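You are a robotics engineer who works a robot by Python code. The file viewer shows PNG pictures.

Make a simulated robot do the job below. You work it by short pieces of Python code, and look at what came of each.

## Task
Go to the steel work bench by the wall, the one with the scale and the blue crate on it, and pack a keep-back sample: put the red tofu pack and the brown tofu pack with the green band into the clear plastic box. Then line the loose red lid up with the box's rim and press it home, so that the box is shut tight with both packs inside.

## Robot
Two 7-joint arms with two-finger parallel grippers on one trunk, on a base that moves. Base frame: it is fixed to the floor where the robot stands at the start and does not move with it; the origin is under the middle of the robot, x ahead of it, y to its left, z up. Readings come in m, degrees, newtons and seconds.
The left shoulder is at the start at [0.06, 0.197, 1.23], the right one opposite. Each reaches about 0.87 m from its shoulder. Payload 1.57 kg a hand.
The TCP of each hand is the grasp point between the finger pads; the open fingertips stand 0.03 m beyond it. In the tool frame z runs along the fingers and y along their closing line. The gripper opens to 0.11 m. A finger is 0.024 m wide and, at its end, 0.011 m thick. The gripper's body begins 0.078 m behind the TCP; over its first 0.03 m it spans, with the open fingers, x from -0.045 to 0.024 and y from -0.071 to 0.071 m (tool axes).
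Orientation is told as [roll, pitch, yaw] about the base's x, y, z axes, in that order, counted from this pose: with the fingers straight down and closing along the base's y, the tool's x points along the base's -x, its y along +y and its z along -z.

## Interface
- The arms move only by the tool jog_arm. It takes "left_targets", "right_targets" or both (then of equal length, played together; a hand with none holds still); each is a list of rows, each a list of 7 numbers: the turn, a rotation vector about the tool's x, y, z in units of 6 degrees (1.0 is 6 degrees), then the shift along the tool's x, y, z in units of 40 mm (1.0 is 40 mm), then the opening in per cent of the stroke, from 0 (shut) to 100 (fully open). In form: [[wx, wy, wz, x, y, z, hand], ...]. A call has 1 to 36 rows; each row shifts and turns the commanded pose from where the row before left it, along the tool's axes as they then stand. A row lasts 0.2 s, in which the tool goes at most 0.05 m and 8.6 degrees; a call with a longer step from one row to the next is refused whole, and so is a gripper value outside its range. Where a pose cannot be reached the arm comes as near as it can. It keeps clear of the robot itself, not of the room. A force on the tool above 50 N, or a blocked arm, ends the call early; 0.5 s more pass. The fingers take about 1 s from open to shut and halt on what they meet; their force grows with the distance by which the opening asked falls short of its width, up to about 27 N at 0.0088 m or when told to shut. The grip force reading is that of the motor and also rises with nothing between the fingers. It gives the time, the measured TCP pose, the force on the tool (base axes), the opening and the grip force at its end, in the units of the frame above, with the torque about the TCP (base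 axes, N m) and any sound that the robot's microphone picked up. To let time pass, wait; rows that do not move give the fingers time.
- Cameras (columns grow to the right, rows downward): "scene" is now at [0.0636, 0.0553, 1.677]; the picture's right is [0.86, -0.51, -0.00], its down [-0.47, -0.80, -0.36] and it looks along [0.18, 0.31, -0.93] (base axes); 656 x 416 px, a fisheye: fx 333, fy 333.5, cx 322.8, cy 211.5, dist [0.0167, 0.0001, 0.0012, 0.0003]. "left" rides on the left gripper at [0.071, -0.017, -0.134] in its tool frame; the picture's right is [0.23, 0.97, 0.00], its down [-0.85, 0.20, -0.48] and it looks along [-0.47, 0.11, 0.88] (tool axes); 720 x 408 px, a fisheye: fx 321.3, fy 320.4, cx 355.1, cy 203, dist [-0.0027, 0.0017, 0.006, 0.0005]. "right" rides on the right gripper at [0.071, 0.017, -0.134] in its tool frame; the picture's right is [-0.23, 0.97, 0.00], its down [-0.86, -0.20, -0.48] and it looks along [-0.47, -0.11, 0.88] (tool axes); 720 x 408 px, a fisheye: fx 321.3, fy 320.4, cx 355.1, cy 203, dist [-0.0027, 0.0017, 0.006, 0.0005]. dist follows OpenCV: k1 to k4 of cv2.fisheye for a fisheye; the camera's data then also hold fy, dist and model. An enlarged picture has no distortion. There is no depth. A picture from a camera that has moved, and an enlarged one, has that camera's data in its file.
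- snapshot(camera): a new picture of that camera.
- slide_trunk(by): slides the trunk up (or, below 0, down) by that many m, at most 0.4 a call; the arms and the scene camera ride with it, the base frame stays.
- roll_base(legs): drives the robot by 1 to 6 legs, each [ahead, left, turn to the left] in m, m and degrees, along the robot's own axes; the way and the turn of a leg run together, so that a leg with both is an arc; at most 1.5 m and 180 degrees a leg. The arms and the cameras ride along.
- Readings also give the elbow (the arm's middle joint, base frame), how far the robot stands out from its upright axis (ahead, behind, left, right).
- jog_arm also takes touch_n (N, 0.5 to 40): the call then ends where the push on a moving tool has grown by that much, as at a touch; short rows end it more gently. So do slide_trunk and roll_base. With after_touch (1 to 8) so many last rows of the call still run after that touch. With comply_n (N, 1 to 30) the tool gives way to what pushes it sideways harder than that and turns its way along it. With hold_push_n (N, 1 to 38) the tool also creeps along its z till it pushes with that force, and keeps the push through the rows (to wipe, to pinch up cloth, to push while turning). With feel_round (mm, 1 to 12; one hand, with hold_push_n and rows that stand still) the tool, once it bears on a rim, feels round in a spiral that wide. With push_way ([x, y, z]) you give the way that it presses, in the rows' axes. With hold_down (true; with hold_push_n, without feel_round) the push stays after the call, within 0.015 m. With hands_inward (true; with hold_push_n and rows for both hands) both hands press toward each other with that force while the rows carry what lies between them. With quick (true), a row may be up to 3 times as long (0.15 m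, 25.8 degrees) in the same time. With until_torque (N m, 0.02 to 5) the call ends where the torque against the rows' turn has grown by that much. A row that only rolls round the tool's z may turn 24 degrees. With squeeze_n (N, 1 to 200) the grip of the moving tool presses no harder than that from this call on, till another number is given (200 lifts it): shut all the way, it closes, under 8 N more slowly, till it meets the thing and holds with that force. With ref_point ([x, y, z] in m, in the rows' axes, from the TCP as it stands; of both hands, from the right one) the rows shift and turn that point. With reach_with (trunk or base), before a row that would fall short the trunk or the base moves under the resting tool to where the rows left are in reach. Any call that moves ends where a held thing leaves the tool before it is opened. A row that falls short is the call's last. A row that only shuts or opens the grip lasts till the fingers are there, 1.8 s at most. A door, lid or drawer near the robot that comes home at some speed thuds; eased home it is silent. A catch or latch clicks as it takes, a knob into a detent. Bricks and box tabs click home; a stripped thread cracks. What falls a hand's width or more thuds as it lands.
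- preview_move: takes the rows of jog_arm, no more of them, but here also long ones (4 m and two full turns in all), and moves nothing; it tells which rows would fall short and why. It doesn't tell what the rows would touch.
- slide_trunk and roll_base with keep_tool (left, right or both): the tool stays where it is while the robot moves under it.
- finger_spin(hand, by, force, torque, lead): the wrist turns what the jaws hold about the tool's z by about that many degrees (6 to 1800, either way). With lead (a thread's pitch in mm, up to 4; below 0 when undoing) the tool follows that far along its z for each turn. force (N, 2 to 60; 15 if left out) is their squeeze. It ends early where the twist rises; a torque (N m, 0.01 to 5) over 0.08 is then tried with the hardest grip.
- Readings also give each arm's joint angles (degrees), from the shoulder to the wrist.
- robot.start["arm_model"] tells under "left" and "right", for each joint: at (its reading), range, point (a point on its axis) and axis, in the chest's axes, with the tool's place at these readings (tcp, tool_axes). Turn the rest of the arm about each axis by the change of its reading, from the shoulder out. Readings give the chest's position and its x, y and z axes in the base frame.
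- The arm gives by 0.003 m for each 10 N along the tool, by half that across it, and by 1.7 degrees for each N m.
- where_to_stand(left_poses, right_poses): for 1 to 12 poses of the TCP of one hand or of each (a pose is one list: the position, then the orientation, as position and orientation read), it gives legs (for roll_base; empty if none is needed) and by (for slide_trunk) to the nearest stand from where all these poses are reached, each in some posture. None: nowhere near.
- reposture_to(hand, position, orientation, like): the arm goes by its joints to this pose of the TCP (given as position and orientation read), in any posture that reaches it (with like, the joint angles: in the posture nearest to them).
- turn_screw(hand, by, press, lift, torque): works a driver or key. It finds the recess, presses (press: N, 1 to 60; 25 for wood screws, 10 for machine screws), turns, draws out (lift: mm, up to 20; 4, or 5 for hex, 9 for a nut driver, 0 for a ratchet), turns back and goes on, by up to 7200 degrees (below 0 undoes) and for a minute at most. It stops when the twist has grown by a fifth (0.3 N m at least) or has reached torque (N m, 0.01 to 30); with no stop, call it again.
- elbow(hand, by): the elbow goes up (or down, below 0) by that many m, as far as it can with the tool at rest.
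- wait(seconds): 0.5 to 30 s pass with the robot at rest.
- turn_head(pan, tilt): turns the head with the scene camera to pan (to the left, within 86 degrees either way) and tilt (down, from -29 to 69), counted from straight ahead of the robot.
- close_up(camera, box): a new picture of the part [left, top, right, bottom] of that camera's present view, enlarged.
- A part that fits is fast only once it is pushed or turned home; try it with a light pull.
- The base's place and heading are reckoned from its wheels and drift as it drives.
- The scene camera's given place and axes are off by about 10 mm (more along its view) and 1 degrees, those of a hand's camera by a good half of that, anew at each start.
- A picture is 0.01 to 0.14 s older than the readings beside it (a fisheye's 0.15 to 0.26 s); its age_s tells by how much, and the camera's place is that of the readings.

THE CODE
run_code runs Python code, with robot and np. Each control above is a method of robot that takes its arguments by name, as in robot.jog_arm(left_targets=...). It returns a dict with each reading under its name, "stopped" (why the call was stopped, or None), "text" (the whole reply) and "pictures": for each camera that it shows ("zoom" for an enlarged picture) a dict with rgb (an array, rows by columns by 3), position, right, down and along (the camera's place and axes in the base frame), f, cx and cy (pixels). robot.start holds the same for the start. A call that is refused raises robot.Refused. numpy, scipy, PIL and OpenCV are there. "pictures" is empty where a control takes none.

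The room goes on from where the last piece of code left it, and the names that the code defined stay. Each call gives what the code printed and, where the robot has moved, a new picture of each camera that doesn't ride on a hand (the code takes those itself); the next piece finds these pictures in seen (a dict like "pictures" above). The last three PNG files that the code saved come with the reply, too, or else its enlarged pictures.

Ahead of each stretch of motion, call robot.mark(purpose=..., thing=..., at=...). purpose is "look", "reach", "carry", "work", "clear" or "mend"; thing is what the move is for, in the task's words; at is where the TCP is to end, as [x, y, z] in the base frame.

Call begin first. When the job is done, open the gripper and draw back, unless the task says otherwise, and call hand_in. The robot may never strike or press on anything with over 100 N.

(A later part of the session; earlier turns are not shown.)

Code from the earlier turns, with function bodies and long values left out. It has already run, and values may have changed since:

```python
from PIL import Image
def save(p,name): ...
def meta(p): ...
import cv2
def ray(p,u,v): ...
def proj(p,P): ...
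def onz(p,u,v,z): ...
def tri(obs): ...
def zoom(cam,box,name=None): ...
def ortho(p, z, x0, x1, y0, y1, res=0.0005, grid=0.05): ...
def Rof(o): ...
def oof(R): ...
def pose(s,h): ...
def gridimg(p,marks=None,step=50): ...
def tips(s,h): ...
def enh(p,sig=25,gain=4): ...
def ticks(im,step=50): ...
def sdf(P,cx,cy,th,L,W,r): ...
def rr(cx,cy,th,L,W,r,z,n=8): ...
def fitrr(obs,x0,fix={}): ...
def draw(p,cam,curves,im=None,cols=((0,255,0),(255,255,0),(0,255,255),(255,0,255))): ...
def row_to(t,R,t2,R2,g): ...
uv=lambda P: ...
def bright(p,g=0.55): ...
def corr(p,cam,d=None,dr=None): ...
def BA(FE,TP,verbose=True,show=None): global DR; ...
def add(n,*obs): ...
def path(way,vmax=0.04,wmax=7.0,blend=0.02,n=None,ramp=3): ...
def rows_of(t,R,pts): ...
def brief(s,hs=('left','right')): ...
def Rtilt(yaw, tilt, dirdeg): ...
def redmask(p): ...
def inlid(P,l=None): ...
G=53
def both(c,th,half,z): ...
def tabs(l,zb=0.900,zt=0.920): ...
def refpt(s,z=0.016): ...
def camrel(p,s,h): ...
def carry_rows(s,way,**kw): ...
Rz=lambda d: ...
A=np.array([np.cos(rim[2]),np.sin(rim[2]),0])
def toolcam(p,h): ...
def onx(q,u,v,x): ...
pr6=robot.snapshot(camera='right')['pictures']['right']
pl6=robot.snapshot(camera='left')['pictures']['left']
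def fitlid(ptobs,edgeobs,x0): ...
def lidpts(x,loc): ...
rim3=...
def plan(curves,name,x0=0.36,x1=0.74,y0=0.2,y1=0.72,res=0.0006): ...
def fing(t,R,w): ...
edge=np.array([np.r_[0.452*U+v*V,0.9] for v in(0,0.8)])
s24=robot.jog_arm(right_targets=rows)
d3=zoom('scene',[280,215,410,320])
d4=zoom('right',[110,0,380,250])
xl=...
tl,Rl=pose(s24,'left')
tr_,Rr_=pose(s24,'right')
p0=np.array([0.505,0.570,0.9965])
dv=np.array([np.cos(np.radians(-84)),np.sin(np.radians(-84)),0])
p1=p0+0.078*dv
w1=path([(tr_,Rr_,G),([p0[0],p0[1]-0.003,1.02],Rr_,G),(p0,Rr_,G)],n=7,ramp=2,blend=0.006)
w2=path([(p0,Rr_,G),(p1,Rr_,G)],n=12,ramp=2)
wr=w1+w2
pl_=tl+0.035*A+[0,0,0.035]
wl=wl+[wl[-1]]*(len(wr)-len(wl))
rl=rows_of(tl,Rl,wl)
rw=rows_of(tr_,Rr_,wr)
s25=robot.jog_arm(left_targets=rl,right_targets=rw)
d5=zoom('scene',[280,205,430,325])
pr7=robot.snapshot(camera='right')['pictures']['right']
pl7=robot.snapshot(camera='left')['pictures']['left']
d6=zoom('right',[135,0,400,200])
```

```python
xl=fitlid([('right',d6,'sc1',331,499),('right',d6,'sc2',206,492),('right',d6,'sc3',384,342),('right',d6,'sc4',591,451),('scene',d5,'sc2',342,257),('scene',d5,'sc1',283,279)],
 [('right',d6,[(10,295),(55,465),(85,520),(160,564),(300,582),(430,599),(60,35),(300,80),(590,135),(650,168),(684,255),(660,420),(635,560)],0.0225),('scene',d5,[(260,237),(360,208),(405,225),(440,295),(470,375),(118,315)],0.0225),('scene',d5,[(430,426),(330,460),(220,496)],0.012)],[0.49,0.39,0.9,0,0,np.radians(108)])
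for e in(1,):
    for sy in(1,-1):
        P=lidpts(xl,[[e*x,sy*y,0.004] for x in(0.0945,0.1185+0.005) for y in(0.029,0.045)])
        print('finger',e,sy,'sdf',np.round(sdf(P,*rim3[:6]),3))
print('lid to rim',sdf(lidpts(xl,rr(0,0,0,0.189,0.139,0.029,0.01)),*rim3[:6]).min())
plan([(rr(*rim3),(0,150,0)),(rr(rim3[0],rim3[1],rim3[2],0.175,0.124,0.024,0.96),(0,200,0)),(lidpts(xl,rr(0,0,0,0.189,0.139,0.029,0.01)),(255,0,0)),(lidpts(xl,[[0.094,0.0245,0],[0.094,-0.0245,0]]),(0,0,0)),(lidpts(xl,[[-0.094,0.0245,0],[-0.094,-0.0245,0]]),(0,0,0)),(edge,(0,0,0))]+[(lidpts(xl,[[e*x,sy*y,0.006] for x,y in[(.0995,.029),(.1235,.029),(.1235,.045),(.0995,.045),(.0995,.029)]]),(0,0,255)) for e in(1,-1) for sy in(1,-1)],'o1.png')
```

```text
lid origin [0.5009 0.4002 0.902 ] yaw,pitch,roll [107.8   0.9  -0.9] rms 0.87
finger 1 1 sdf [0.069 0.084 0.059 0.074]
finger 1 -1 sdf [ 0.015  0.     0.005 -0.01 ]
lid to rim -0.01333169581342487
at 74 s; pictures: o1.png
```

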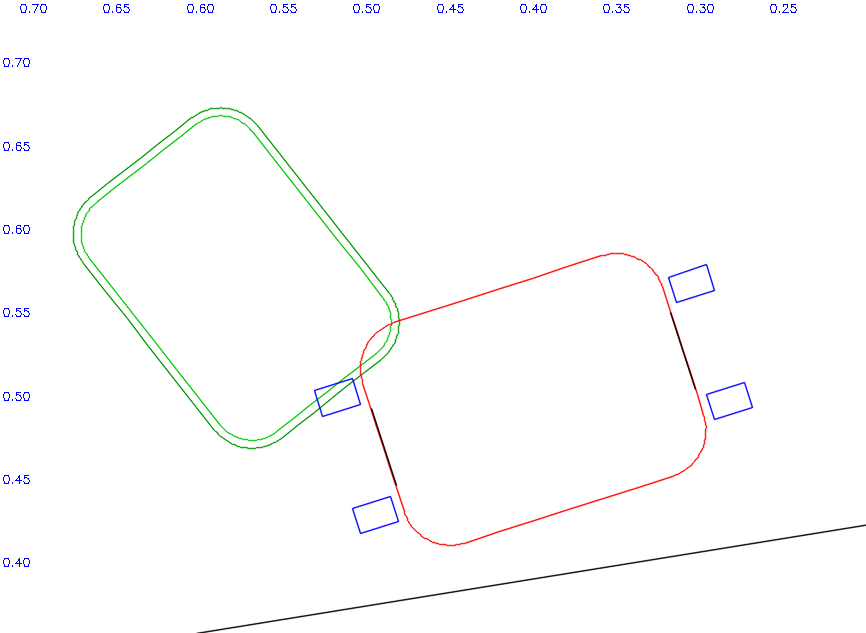

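```python
th2=np.radians(107.8); La=np.array([np.cos(th2),np.sin(th2),0]); Ln=np.array([-La[1],La[0],0]); Lc=np.array([0.5009,0.4002,0])
for push in(0.045,0.055,0.065):
    c=Lc-push*La; print(push,np.round([sdf(c+x*La+y*Ln,*rim3[:6]) for x in(0.0945,0.122) for y in(-0.029,-0.045)],4))
print('start',np.round([sdf(Lc+x*La+y*Ln,*rim3[:6]) for x in(0.1,0.125) for y in(-0.019,-0.023)],4))
push=0.06
RL=Rof([0,0,107.8-180]); RR=Rof([0,0,107.8])
pL=Lc+0.113*La+0.002*Ln; pR=Lc-(push+0.115)*La
tl,Rl=pose(s25,'left'); tr_,Rr_=pose(s25,'right')
N=15
wl=path([(tl,Rl,G),(pL*0.85+tl*[0.15,0.15,0]+[0,0,1.04],Rof([0,0,-80]),14),(pL+[0,0,1.005],RL,12)],n=N,blend=0.015,ramp=3.5)
wr=path([(tr_,Rr_,G),(tr_*[0.5,0.5,0]+0.5*pR+[0,0,1.015],Rof([0,0,74]),G),(pR+[0,0,1.0],RR,G)],n=N,blend=0.02,ramp=2.5)
rl=rows_of(tl,Rl,wl); rw=rows_of(tr_,Rr_,wr)
print(np.round([np.linalg.norm(a[0]-b[0]) for a,b in zip(wl,wr)],2))
pv=robot.preview_move(left_targets=rl+rows_of(wl[-1][0],RL,[(pL+[0,0,0.934],RL,12),(pL-push*La+[0,0,0.934],RL,12)]),right_targets=rw+rows_of(wr[-1][0],RR,[(pR+[0,0,0.934],RR,G)]*2))['text']; print(pv)
if pv.startswith('every'):
    robot.mark(purpose='mend',thing='red lid',at=(pL+[0,0,0.934]).tolist())
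    s26=robot.jog_arm(left_targets=rl,right_targets=rw); brief(s26); print(pL,pR)
    e1=zoom('left',[240,40,560,300]); e2=zoom('right',[200,100,500,330])
    lid=np.array([Lc[0],Lc[1],th2,0.189,0.139,0.029,0.923])
    Image.fromarray(np.hstack([draw(e1,'left',[rr(*lid),rr(*rim3)]+tabs(lid),ticks(bright(e1,0.7))),draw(e2,'right',[rr(*lid)]+tabs(lid),ticks(bright(e2,0.7)))])).save('o1.png')
```

```text
0.045 [0.0342 0.0229 0.0211 0.0061]
0.055 [0.041  0.0311 0.0247 0.0108]
0.065 [0.0486 0.0397 0.0297 0.0173]
start [0.0224 0.0187 0.0137 0.01  ]
[0.2  0.2  0.2  0.2  0.2  0.2  0.21 0.22 0.23 0.24 0.25 0.27 0.28 0.29
 0.29]
every row is in reach
t 78.8 stopped None
left [0.4652, 0.5082, 1.0029] [0.2, 0.4, -72.1] F [0.1, 0.4, 0.8] T [0.01, 0.01, 0.0] w 0.0128 gf 0.0 q [-16.5, 29.7, 22.6, 119.4, -20.2, 34.4, -28.4]
right [0.5545, 0.2314, 1.0008] [-0.2, 0.0, 107.4] F [-0.3, 0.3, -0.3] T [0.02, 0.0, -0.03] w 0.0586 gf 0.1 q [36.4, 28.4, 21.3, 122.0, -18.7, 32.4, -99.5]
>> ["left joints allow a turn about the tool's z of: [180.0, -50.0]", "right joints allow a turn about the tool's z of: [330.0, -110.0]"]
[0.46445217 0.50717923 0.        ] [0.55439668 0.23357736 0.        ]
at 79 s; pictures: scene, o1.png
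```

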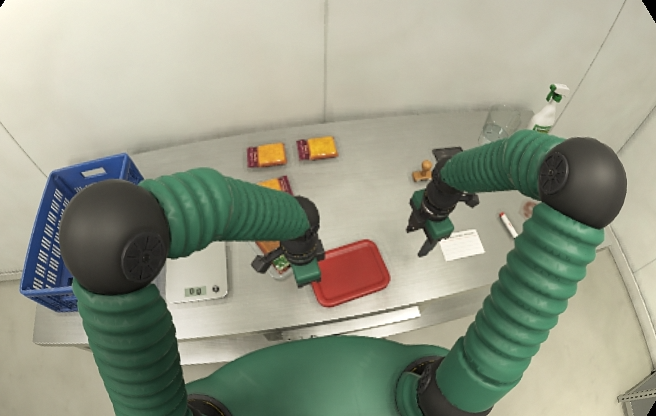

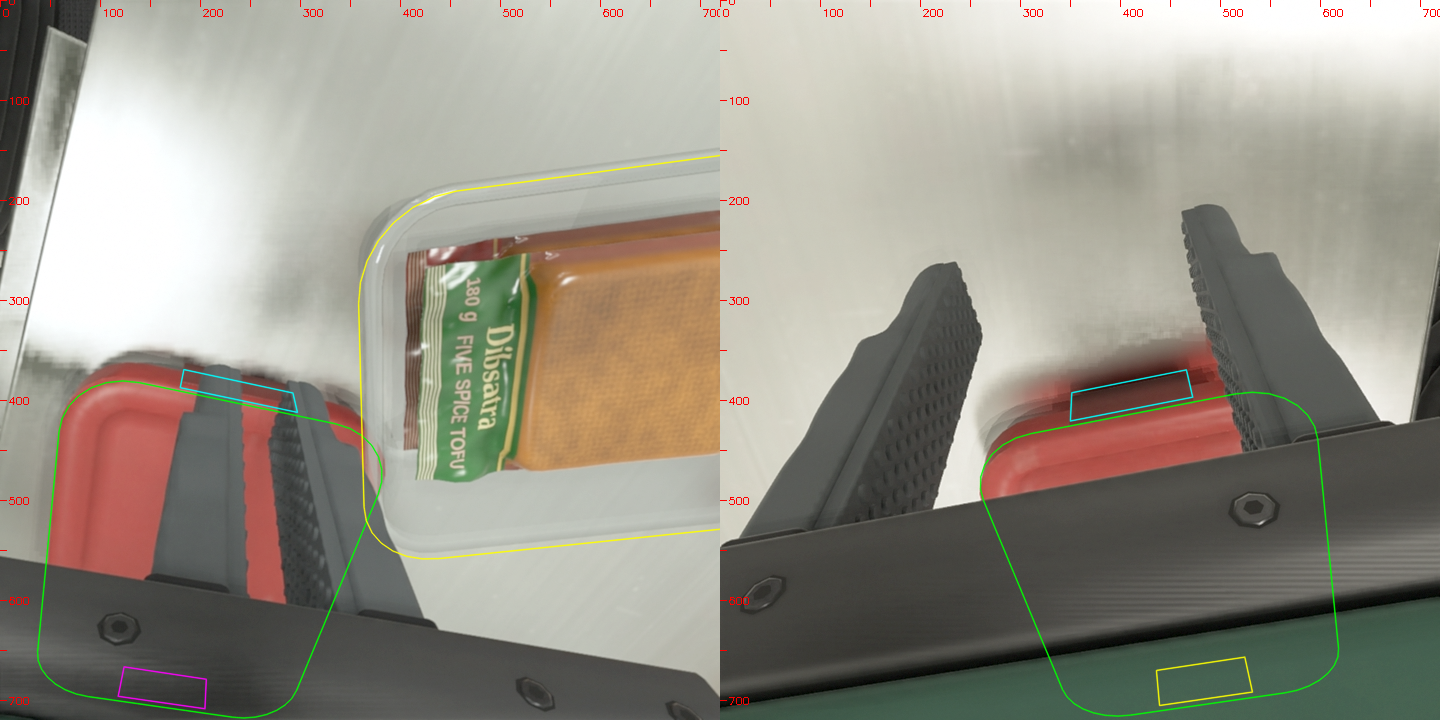

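```python
tl,Rl=pose(s26,'left'); tr_,Rr_=pose(s26,'right'); z0=np.array([0,0,0.934])
pe=Lc+(0.1065-push)*La
wl=path([(tl,Rl,12),(pL+z0,RL,12)],n=7,ramp=2.5)+path([(pL+z0,RL,12),(pe+z0,RL,12)],n=10,ramp=2.5)
wl+=[(pe+z0+0.002*La,RL,12),(pe+z0+0.004*La,RL,30),(pe+z0+0.004*La,RL,G),(pe+z0+0.004*La,RL,G)]
wr=path([(tr_,Rr_,G),(pR+z0,RR,G)],n=9,ramp=3); wr+=[wr[-1]]*(len(wl)-len(wr))
robot.mark(purpose='mend',thing='red lid',at=(pe+z0).tolist())
s27=robot.jog_arm(left_targets=rows_of(tl,Rl,wl),right_targets=rows_of(tr_,Rr_,wr)); brief(s27); print(pe+0.004*La,pR)
lid[:2]=(Lc-push*La)[:2]
e3=zoom('left',[270,110,470,260]); e4=zoom('right',[250,110,450,260])
Image.fromarray(np.hstack([draw(e3,'left',tabs(lid)+[rr(*rim3)],ticks(bright(e3))),draw(e4,'right',tabs(lid),ticks(bright(e4)))])).save('o1.png')
e5=zoom('left',[400,0,570,170]); e6=zoom('left',[520,0,640,160])
Image.fromarray(np.hstack([draw(e5,'left',[rr(*rim3)],ticks(enh(e5))),draw(e6,'left',[rr(*rim3)],ticks(enh(e6)))])).save('o2.png')
```

```text
t 83.2 stopped None
left [0.4843, 0.4476, 0.9348] [0.1, -0.6, -72.2] F [-0.1, -0.2, 0.9] T [-0.01, -0.03, 0.0] w 0.0583 gf 0.1 q [-26.1, 44.8, 19.3, 108.3, -26.5, 30.7, -18.6]
right [0.5552, 0.2335, 0.9331] [-0.1, -0.1, 108.0] F [-1.0, 0.2, 0.2] T [0.01, 0.0, 0.02] w 0.0586 gf 0.2 q [30.6, 38.6, 15.1, 121.2, -24.5, 22.9, -94.4]
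>> ["left joints allow a turn about the tool's z of: [180.0, 0.0]", "right joints allow a turn about the tool's z of: [340.0, -110.0]"]
[0.48546239 0.44828253 0.        ] [0.55439668 0.23357736 0.        ]
at 83 s; pictures: scene, o1.png, o2.png
```

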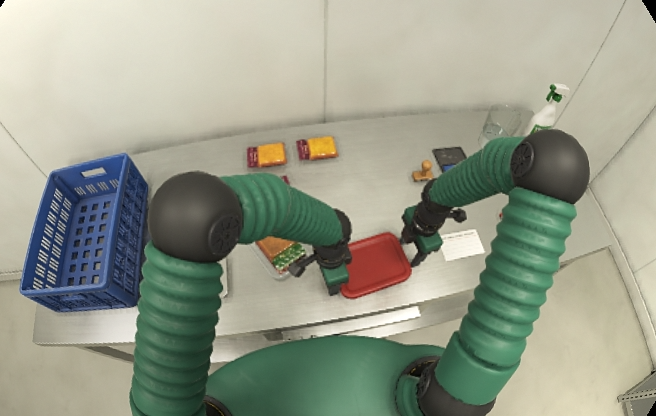

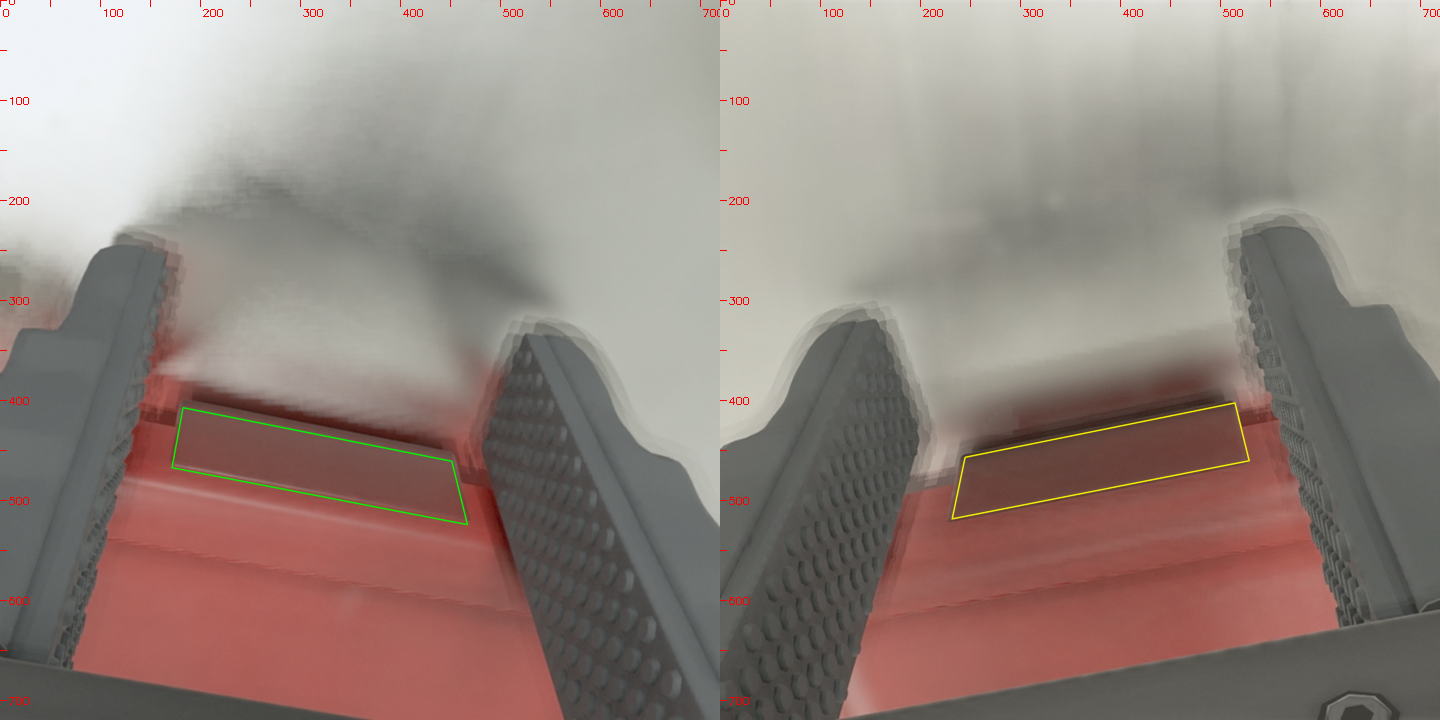

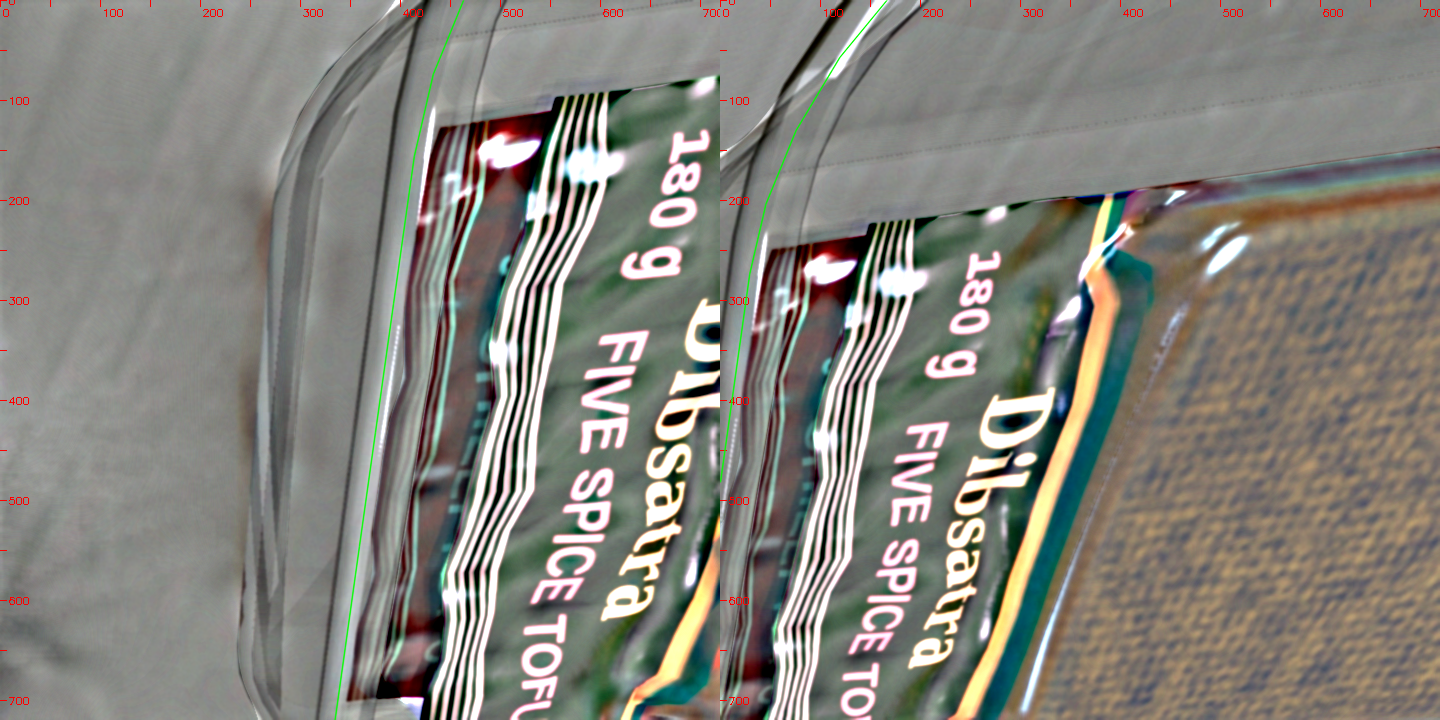

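```python
ql=toolcam(e3,'left'); qr=toolcam(e4,'right')
def onzt(q,u,v,z):
    d=ray(q,u,v); return q['position']+d*(z-q['position'][2])/d[2]
a=np.array([onzt(ql,u,v,0.014) for u,v in[(174,464),(469,522)]]); b=np.array([onzt(qr,u,v,0.012) for u,v in[(229,522),(529,461)]]); print(np.round(a,4),np.round(b,4))
yl=float(a[:,1].mean()); yr=float(b[:,1].mean())
prof=[0.2,0.25,0.2,0.15,0.1,0.06,0.04]; lat=[0.5,0.5,0,0,0,0,0]
rl=[[0,0,0,-0.006*p/0.04,yl*l/0.04,0.001*l/0.04,G] for p,l in zip(prof,lat)]; rw=[[0,0,0,-0.008*p/0.04,yr*l/0.04,0,G] for p,l in zip(prof,lat)]
robot.mark(purpose='reach',thing='red lid',at=[float(x) for x in np.array(s27['right_position'])+0.008*La])
s28=robot.jog_arm(left_targets=rl,right_targets=rw); brief(s28)
print('gap',np.linalg.norm(np.array(s28['left_position'])-s28['right_position']))
if not s28['stopped']:
    mid,rp=refpt(s28); still=[[0,0,0,0,0,0,G]]*6
    s29=robot.jog_arm(left_targets=still,right_targets=still,hold_push_n=20,hands_inward=True,ref_point=rp); brief(s29)
    print('gap',np.linalg.norm(np.array(s29['left_position'])-s29['right_position']))
e7=zoom('left',[270,110,470,260]); e8=zoom('right',[250,110,450,260])
Image.fromarray(np.hstack([ticks(bright(e7)),ticks(bright(e8))])).save('o1.png')
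```

```text
[[-0.0157 -0.022   0.014 ]
 [-0.0159  0.0268  0.014 ]] [[-0.0193 -0.0247  0.012 ]
 [-0.0191  0.0243  0.012 ]]
t 84.7 stopped None
left [0.487, 0.4442, 0.9335] [-0.2, -0.2, -72.2] F [-3.4, 4.4, 2.0] T [0.03, 0.09, -0.05] w 0.0582 gf 0.1 q [-26.4, 45.6, 19.4, 106.7, -26.3, 31.9, -18.7]
right [0.552, 0.2406, 0.9341] [-0.1, 0.0, 107.8] F [3.5, -3.9, -0.2] T [-0.05, 0.0, -0.12] w 0.0586 gf 0.5 q [29.3, 38.3, 14.7, 121.9, -24.6, 22.3, -93.1]
>> ["left joints allow a turn about the tool's z of: [180.0, 0.0]", "right joints allow a turn about the tool's z of: [340.0, -110.0]"]
gap 0.21372486986778116
t 86.1 stopped None
left [0.4873, 0.4443, 0.9336] [-0.2, 0.5, -72.2] F [-6.6, 18.5, 5.5] T [0.15, 0.0, -0.06] w 0.0582 gf 0.1 q [-26.7, 45.9, 19.3, 105.9, -26.3, 33.0, -18.7]
right [0.5521, 0.2428, 0.9342] [0.1, 0.6, 107.8] F [6.0, -19.0, -0.6] T [-0.26, 0.05, 0.01] w 0.0586 gf 0.2 q [28.2, 38.2, 14.0, 121.9, -25.0, 22.2, -92.1]
>> ["left joints allow a turn about the tool's z of: [180.0, 0.0]", "right joints allow a turn about the tool's z of: [340.0, -110.0]"]
gap 0.21166400260790683
at 86 s; pictures: scene, o1.png
```

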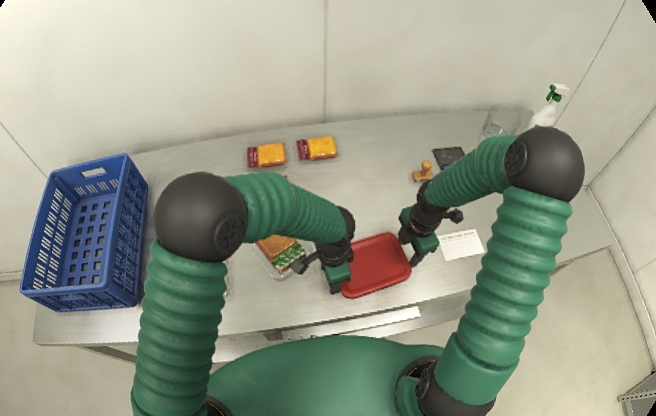

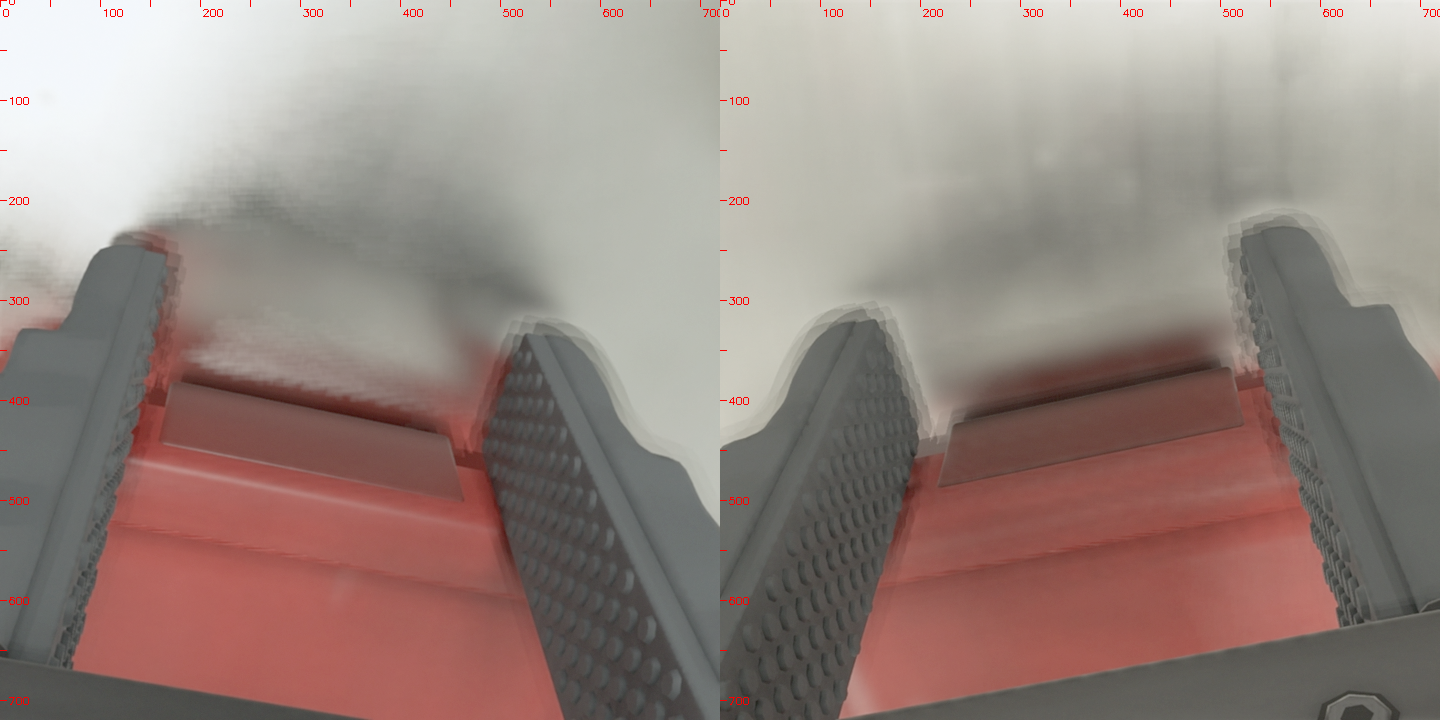

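```python
Bc=np.array([0.5722,0.578,0]); Bth=38.4
def lidnow(s):
    tl,Rl=pose(s,'left'); tr_,Rr_=pose(s,'right'); d=tl-tr_
    return (tl+tr_)/2,np.degrees(np.arctan2(d[1],d[0]))
c,lth=lidnow(s29); d=(Bc-c)*[1,1,0]; dth=Bth-lth; print(c,lth,d,dth)
mid,rp=refpt(s29); f=0.35
rl,rw=carry_rows(s29,[([0,0,0.072],np.eye(3)),(d*0.1+[0,0,0.08],Rz(dth*0.1)),(d*f+[0,0,0.08],Rz(dth*f))],n=33,ramp=5,blend=0.008,vmax=0.007,wmax=1.8)
print(max(np.linalg.norm(r[3:6]) for r in rl)*0.04/0.2,max(np.linalg.norm(r[:3]) for r in rl)*6/0.2)
print(robot.preview_move(left_targets=rl,right_targets=rw,ref_point=rp)['text'])
robot.mark(purpose='carry',thing='red lid',at=(Bc-0.1065*A+[0,0,0.98]).tolist())
s30=robot.jog_arm(left_targets=rl,right_targets=rw,hold_push_n=20,hands_inward=True,ref_point=rp); brief(s30)
print('gap',np.linalg.norm(np.array(s30['left_position'])-s30['right_position']),lidnow(s30))
e9=zoom('left',[270,110,470,260]); e10=zoom('right',[250,110,450,260])
Image.fromarray(np.hstack([ticks(bright(e9)),ticks(bright(e10))])).save('o1.png')
```

```text
[0.5197  0.34355 0.9339 ] 107.8271723754883 [ 0.0525   0.23445 -0.     ] -69.42717237548831
0.029975107251494947 7.707884721813017
every row is in reach
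t 93.2 stopped None
left [0.5498, 0.5306, 1.013] [0.0, 1.0, -96.4] F [2.4, 20.6, -0.2] T [0.23, 0.15, -0.08] w 0.0583 gf 0.4 q [-6.5, 38.8, 29.2, 102.4, -26.6, 46.0, -56.6]
right [0.5236, 0.3191, 1.0146] [0.1, 0.7, 83.6] F [-1.2, -20.7, -0.5] T [-0.27, -0.16, -0.04] w 0.0586 gf 0.0 q [19.0, 21.8, 17.7, 128.6, -13.8, 31.5, -64.7]
>> ["left joints allow a turn about the tool's z of: [140.0, -120.0]", "right joints allow a turn about the tool's z of: [250.0, -150.0]"]
gap 0.21312261728873352 (array([0.5367 , 0.42485, 1.0138 ]), np.float64(82.93834177978073))
at 93 s; pictures: scene, o1.png
```

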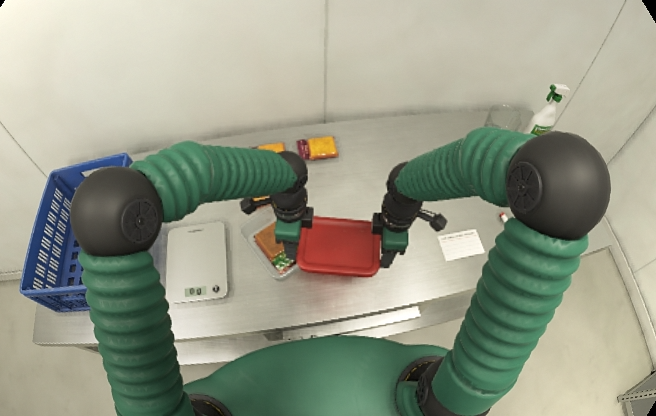

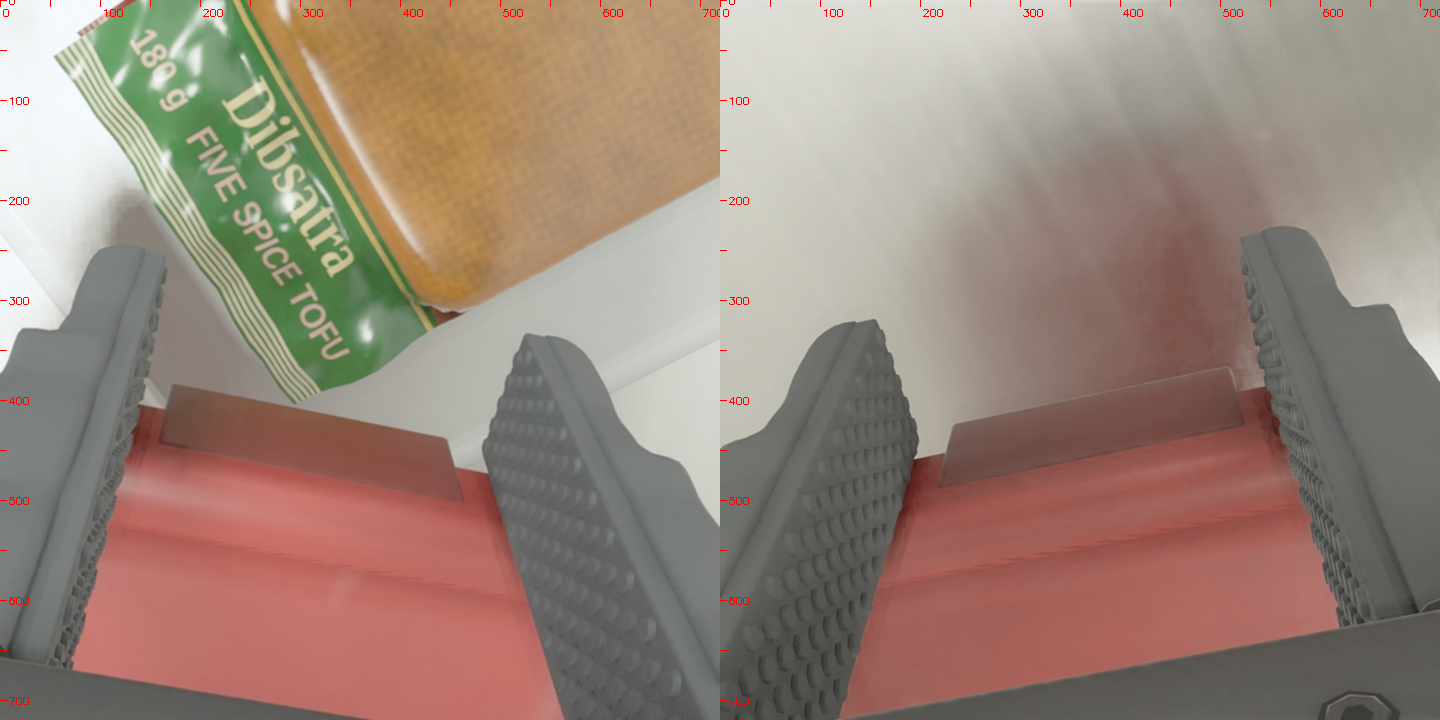

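```python
c,lth=lidnow(s30); d=(Bc-c)*[1,1,0]; dth=Bth-lth-0.3; print(c,lth,d,dth)
mid,rp=refpt(s30)
rl,rw=carry_rows(s30,[(d*0.88,Rz(dth*0.88)),(d+[0,0,-0.01],Rz(dth))],n=36,ramp=5,blend=0.004,vmax=0.007,wmax=2.2)
print(max(np.linalg.norm(r[3:6]) for r in rl)*0.04/0.2,max(np.linalg.norm(r[:3]) for r in rl)*6/0.2)
print(robot.preview_move(left_targets=rl,right_targets=rw,ref_point=rp)['text'])
s31=robot.jog_arm(left_targets=rl,right_targets=rw,hold_push_n=20,hands_inward=True,ref_point=rp); brief(s31)
print('gap',np.linalg.norm(np.array(s31['left_position'])-s31['right_position']),lidnow(s31))
f1=zoom('left',[230,90,510,290]); f2=zoom('right',[210,90,490,290])
Image.fromarray(np.hstack([draw(f1,'left',[rr(*rim3)],ticks(f1['rgb'])),draw(f2,'right',[rr(*rim3)],ticks(f2['rgb']))])).save('o1.png')
Image.fromarray(np.hstack([ticks(enh(f1)),ticks(enh(f2))])).save('o2.png')
f3=zoom('scene',[215,180,345,300]); save(f3,'o3.png')
```

```text
[0.5367  0.42485 1.0138 ] 82.93834177978073 [ 0.0355   0.15315 -0.     ] -44.83834177978073
0.025947831222268104 7.400631577819838
every row is in reach
t 100.9 stopped None
left [0.6489, 0.6482, 1.0012] [1.0, 1.3, -141.1] F [15.4, 13.0, -0.6] T [0.11, -0.11, -0.08] w 0.0583 gf 0.0 q [11.1, 52.9, 37.2, 82.7, -36.4, 54.8, -115.1]
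right [0.4834, 0.5159, 1.0066] [0.5, 1.7, 38.9] F [-14.4, -13.2, -0.2] T [-0.21, 0.13, -0.11] w 0.0587 gf 0.3 q [-20.2, 27.8, 10.1, 119.0, -7.6, 35.4, 6.1]
>> ["left joints allow a turn about the tool's z of: [70.0, -280.0]", "right joints allow a turn about the tool's z of: [40.0, -220.0]"]
gap 0.21194975819755021 (array([0.56615, 0.58205, 1.0039 ]), np.float64(38.6386923932074))
at 101 s; pictures: scene, o1.png, o2.png, o3.png
```

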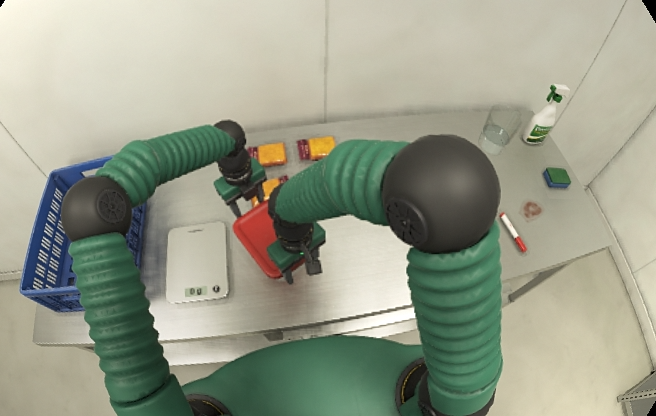

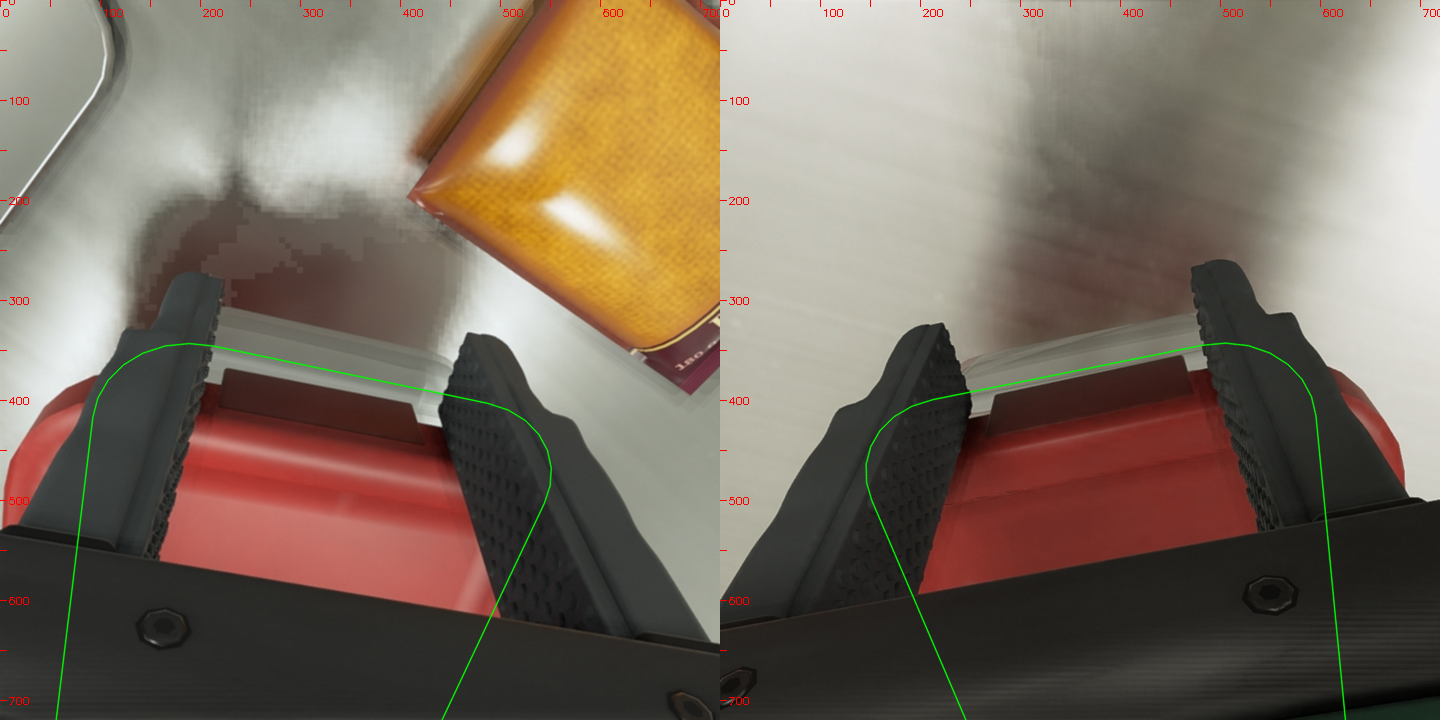

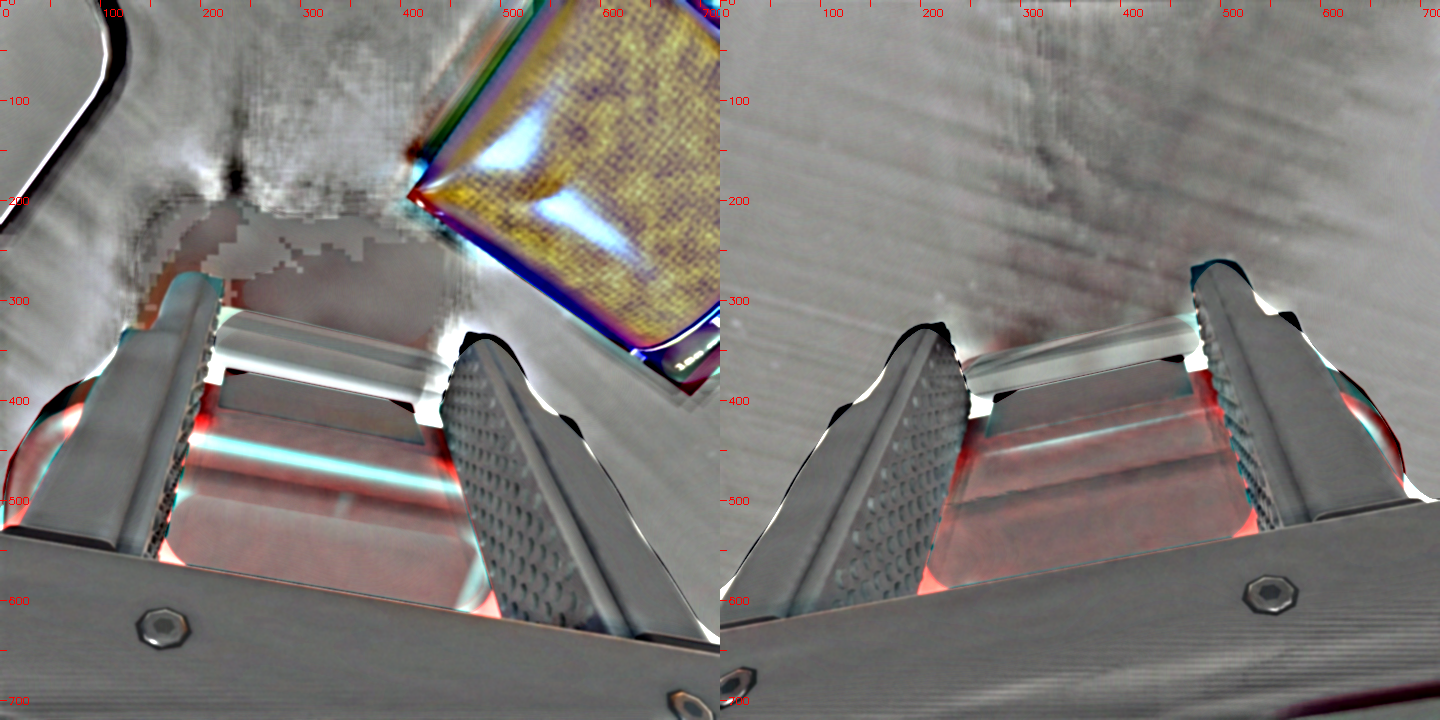

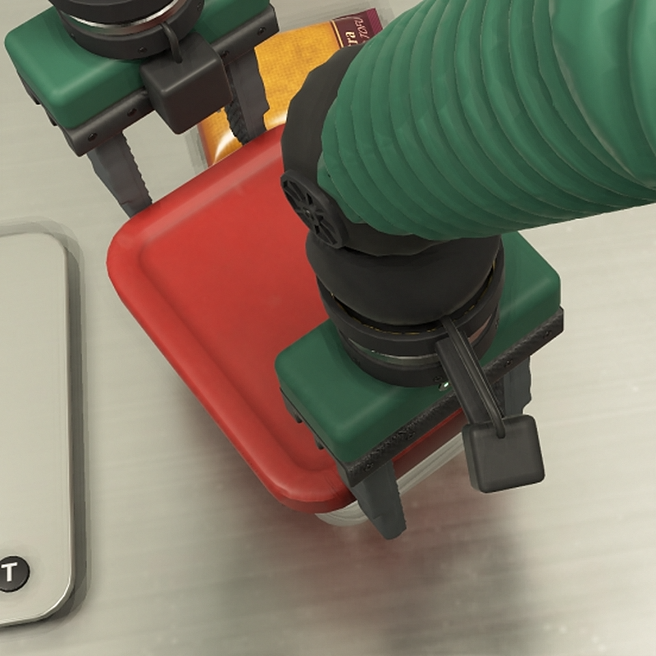

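```python
pl8=robot.snapshot(camera='left')['pictures']['left']; pr8=robot.snapshot(camera='right')['pictures']['right']; ps8=robot.snapshot(camera='scene')['pictures']['scene']
f4=zoom('left',[300,140,440,240]); f5=zoom('right',[280,140,420,240]); f6=zoom('scene',[255,245,320,295]); f7=zoom('scene',[222,190,302,290])
Image.fromarray(np.vstack([pl8['rgb'],pr8['rgb']])).save('o1.png')
Image.fromarray(np.hstack([ticks(f4['rgb']),ticks(f5['rgb'])])).save('o2.png')
bot3=np.array([rim3[0],rim3[1],rim3[2],0.1663,0.1137,0.0235,0.9026])
Image.fromarray(np.hstack([draw(f6,'scene',[rr(*rim3),rr(*bot3)],ticks(f6['rgb'])),ticks(f7['rgb'])])).save('o3.png')
for p,h in((f4,'left'),(f5,'right')): print(camrel(p,s31,h))
```

```text
(array([ 0.0713, -0.0174, -0.1348]), array([-0.465 ,  0.1078,  0.8787]), array([2.270e-01, 9.739e-01, 5.000e-04]))
(array([ 0.0698,  0.0175, -0.1341]), array([-0.4655, -0.1107,  0.8781]), array([-0.228 ,  0.9737,  0.0019]))
at 101 s; pictures: o1.png, o2.png, o3.png
```

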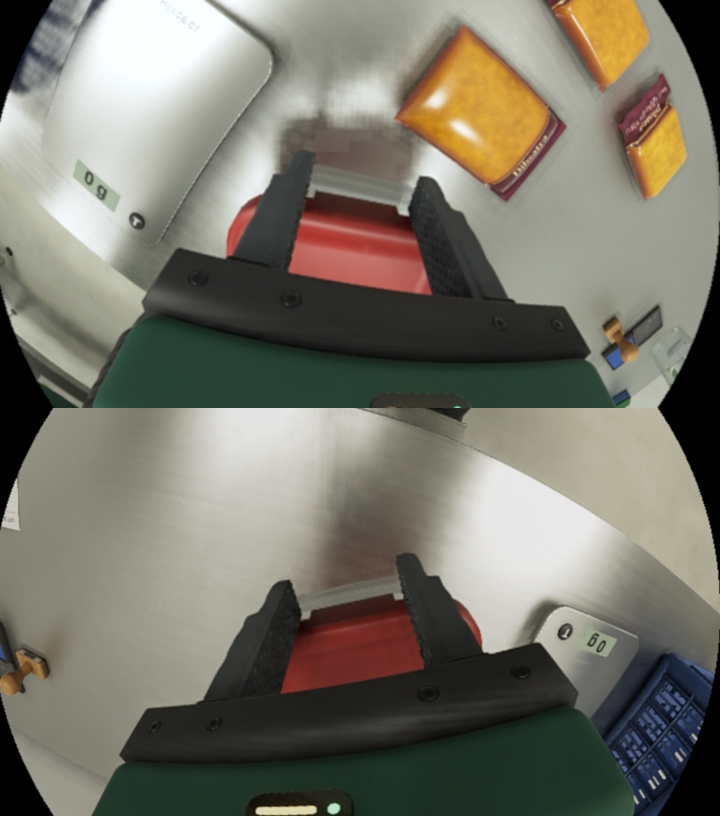

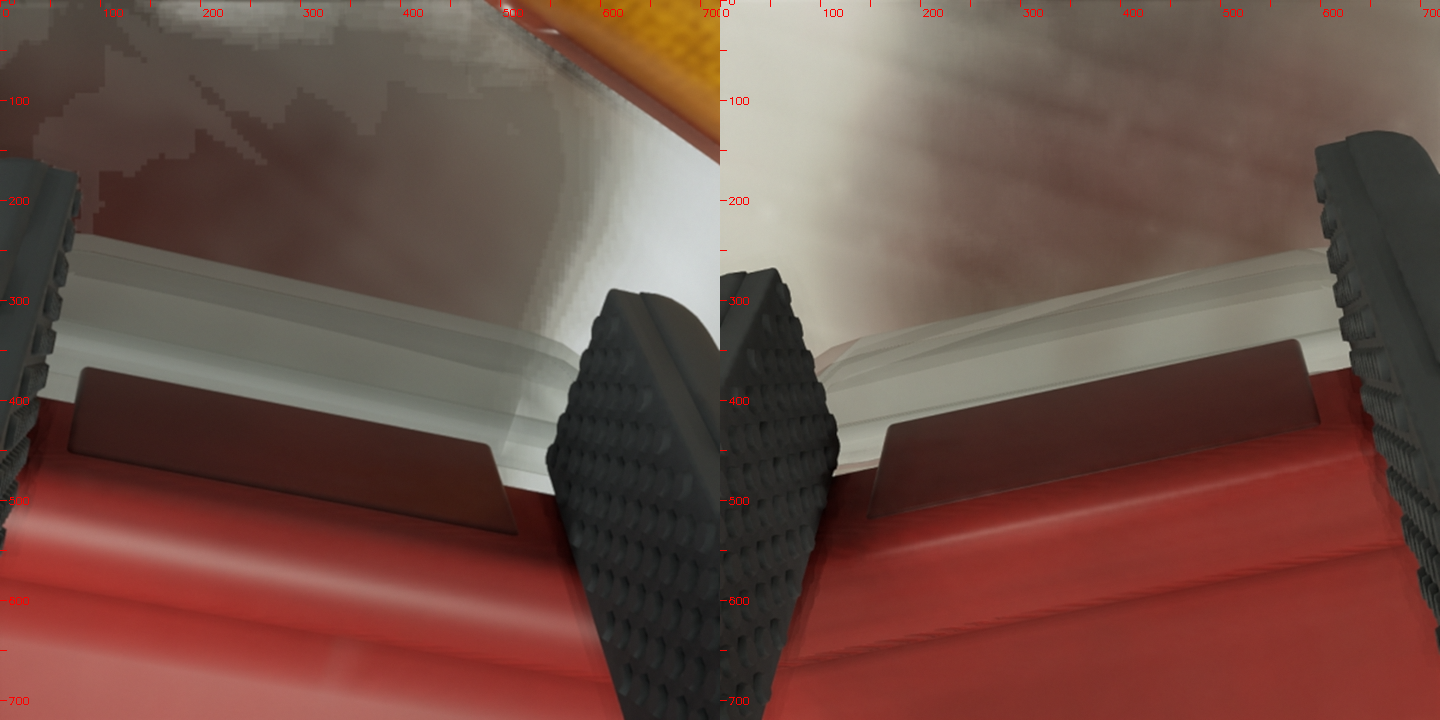

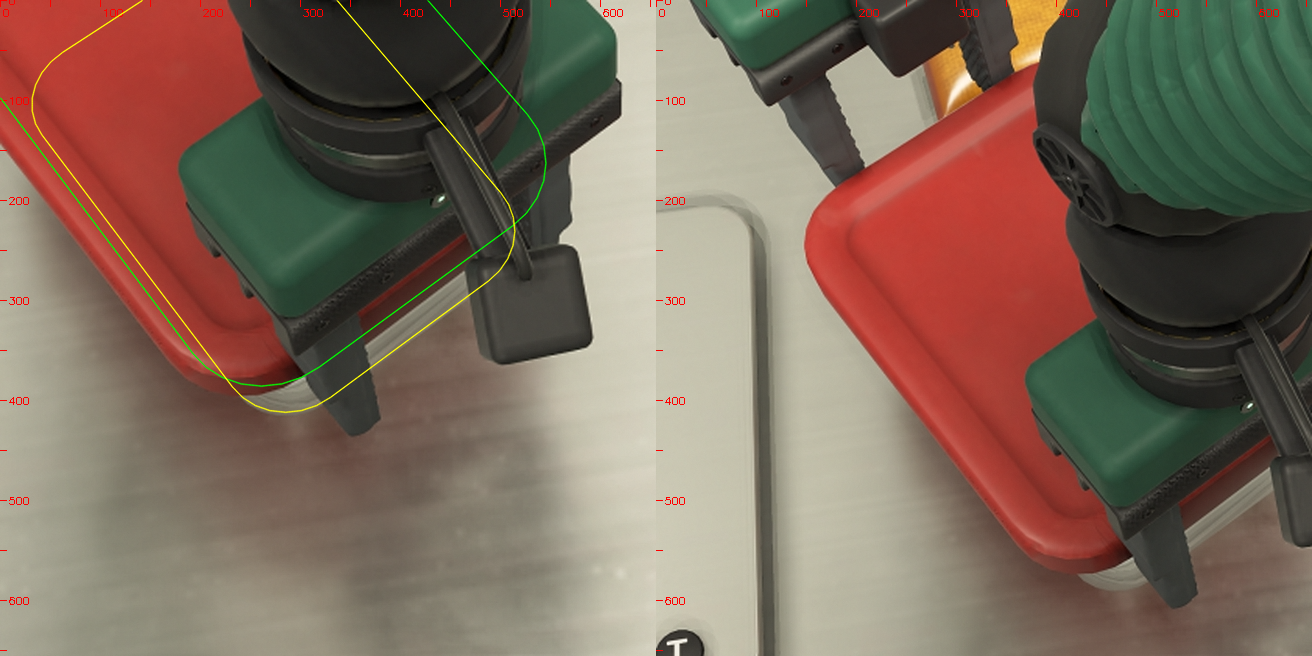

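```python
def stretch(p,lo,hi):
    im=np.asarray(p['rgb']).astype(np.float32); im=cv2.GaussianBlur(im,(0,0),0.8)
    return np.clip((im-lo)/(hi-lo)*255,0,255).astype(np.uint8)
Image.fromarray(np.hstack([draw(f4,'left',[rr(*rim3),rr(*bot3)],ticks(stretch(f4,60,170)))[150:600],draw(f5,'right',[rr(*rim3),rr(*bot3)],ticks(stretch(f5,90,180)))[150:600]])).save('o1.png')
# landmark shifts between earlier views (box visible) and the present ones
def shift(pa,pb,cam,z,c,half=0.035,camb=None):
    a=ortho(corr(pa,cam),z,c[0]-half,c[0]+half,c[1]-half,c[1]+half,0.00025,None); b=ortho(corr(pb,camb or cam),z,c[0]-half,c[0]+half,c[1]-half,c[1]+half,0.00025,None)
    def prep(i):
        g=i.astype(np.float32); g=cv2.GaussianBlur(g,(0,0),2.5)-cv2.GaussianBlur(g,(0,0),12); return g
    m=40; r=cv2.matchTemplate(prep(b),prep(a)[m:-m,m:-m],cv2.TM_CCOEFF_NORMED); _,mx,_,loc=cv2.minMaxLoc(r)
    return np.array([-(loc[1]-m),-(loc[0]-m)])*0.25,round(mx,2),np.hstack([a,b])
ims=[]
for nm,pa,pb,cam,z,c in[('L7 disp',pl7,pl8,'left',0.918,(0.445,0.775)),('L6 disp',pl6,pl8,'left',0.918,(0.445,0.775)),('L7 pillow',pl7,pl8,'left',0.919,(0.725,0.555)),('L6 pillow',pl6,pl8,'left',0.919,(0.725,0.555)),('L7 pilcorner',pl7,pl8,'left',0.917,(0.69,0.655)),('L6 pilcorner',pl6,pl8,'left',0.917,(0.69,0.655)),('R7 disp',pr7,pr8,'right',0.918,(0.445,0.775)),('R6 disp',pr6,pr8,'right',0.918,(0.445,0.775))]:
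    sft,sc,im=shift(pa,pb,cam,z,c,0.04); ims.append(im); print(nm,'world shift mm (now - then)',sft,sc)
Image.fromarray(np.vstack([np.hstack(ims[i:i+2]) for i in(0,2,4,6)])).save('o2.png')
v1=cv2.resize(pl7['rgb'][120:300,220:460],None,fx=3,fy=3,interpolation=cv2.INTER_CUBIC); v2=cv2.resize(pr7['rgb'][130:310,285:525],None,fx=3,fy=3,interpolation=cv2.INTER_CUBIC)
def cropcam(p,x0,y0,k,im):
    q=dict(p); q['rgb']=im; q['f']=p['f']*k; q['fy']=p['fy']*k; q['cx']=(p['cx']-x0+0.5)*k-0.5; q['cy']=(p['cy']-y0+0.5)*k-0.5; return q
V1=cropcam(pl7,220,120,3,v1); V2=cropcam(pr7,285,130,3,v2)
Image.fromarray(np.hstack([ticks(enh(V1)),ticks(enh(V2))])).save('o3.png')
```

```text
L7 disp world shift mm (now - then) [ 0.75 -0.5 ] 0.99
L6 disp world shift mm (now - then) [-3.  0.] 0.99
L7 pillow world shift mm (now - then) [-1.75 -0.25] 0.85
L6 pillow world shift mm (now - then) [-1. -2.] 0.78
L7 pilcorner world shift mm (now - then) [-2.    0.25] 0.68
L6 pilcorner world shift mm (now - then) [-0.75 -0.5 ] 0.58
R7 disp world shift mm (now - then) [0.5  1.25] 0.93
R6 disp world shift mm (now - then) [ 0.5  -0.25] 0.97
at 101 s; pictures: o1.png, o2.png, o3.png
```

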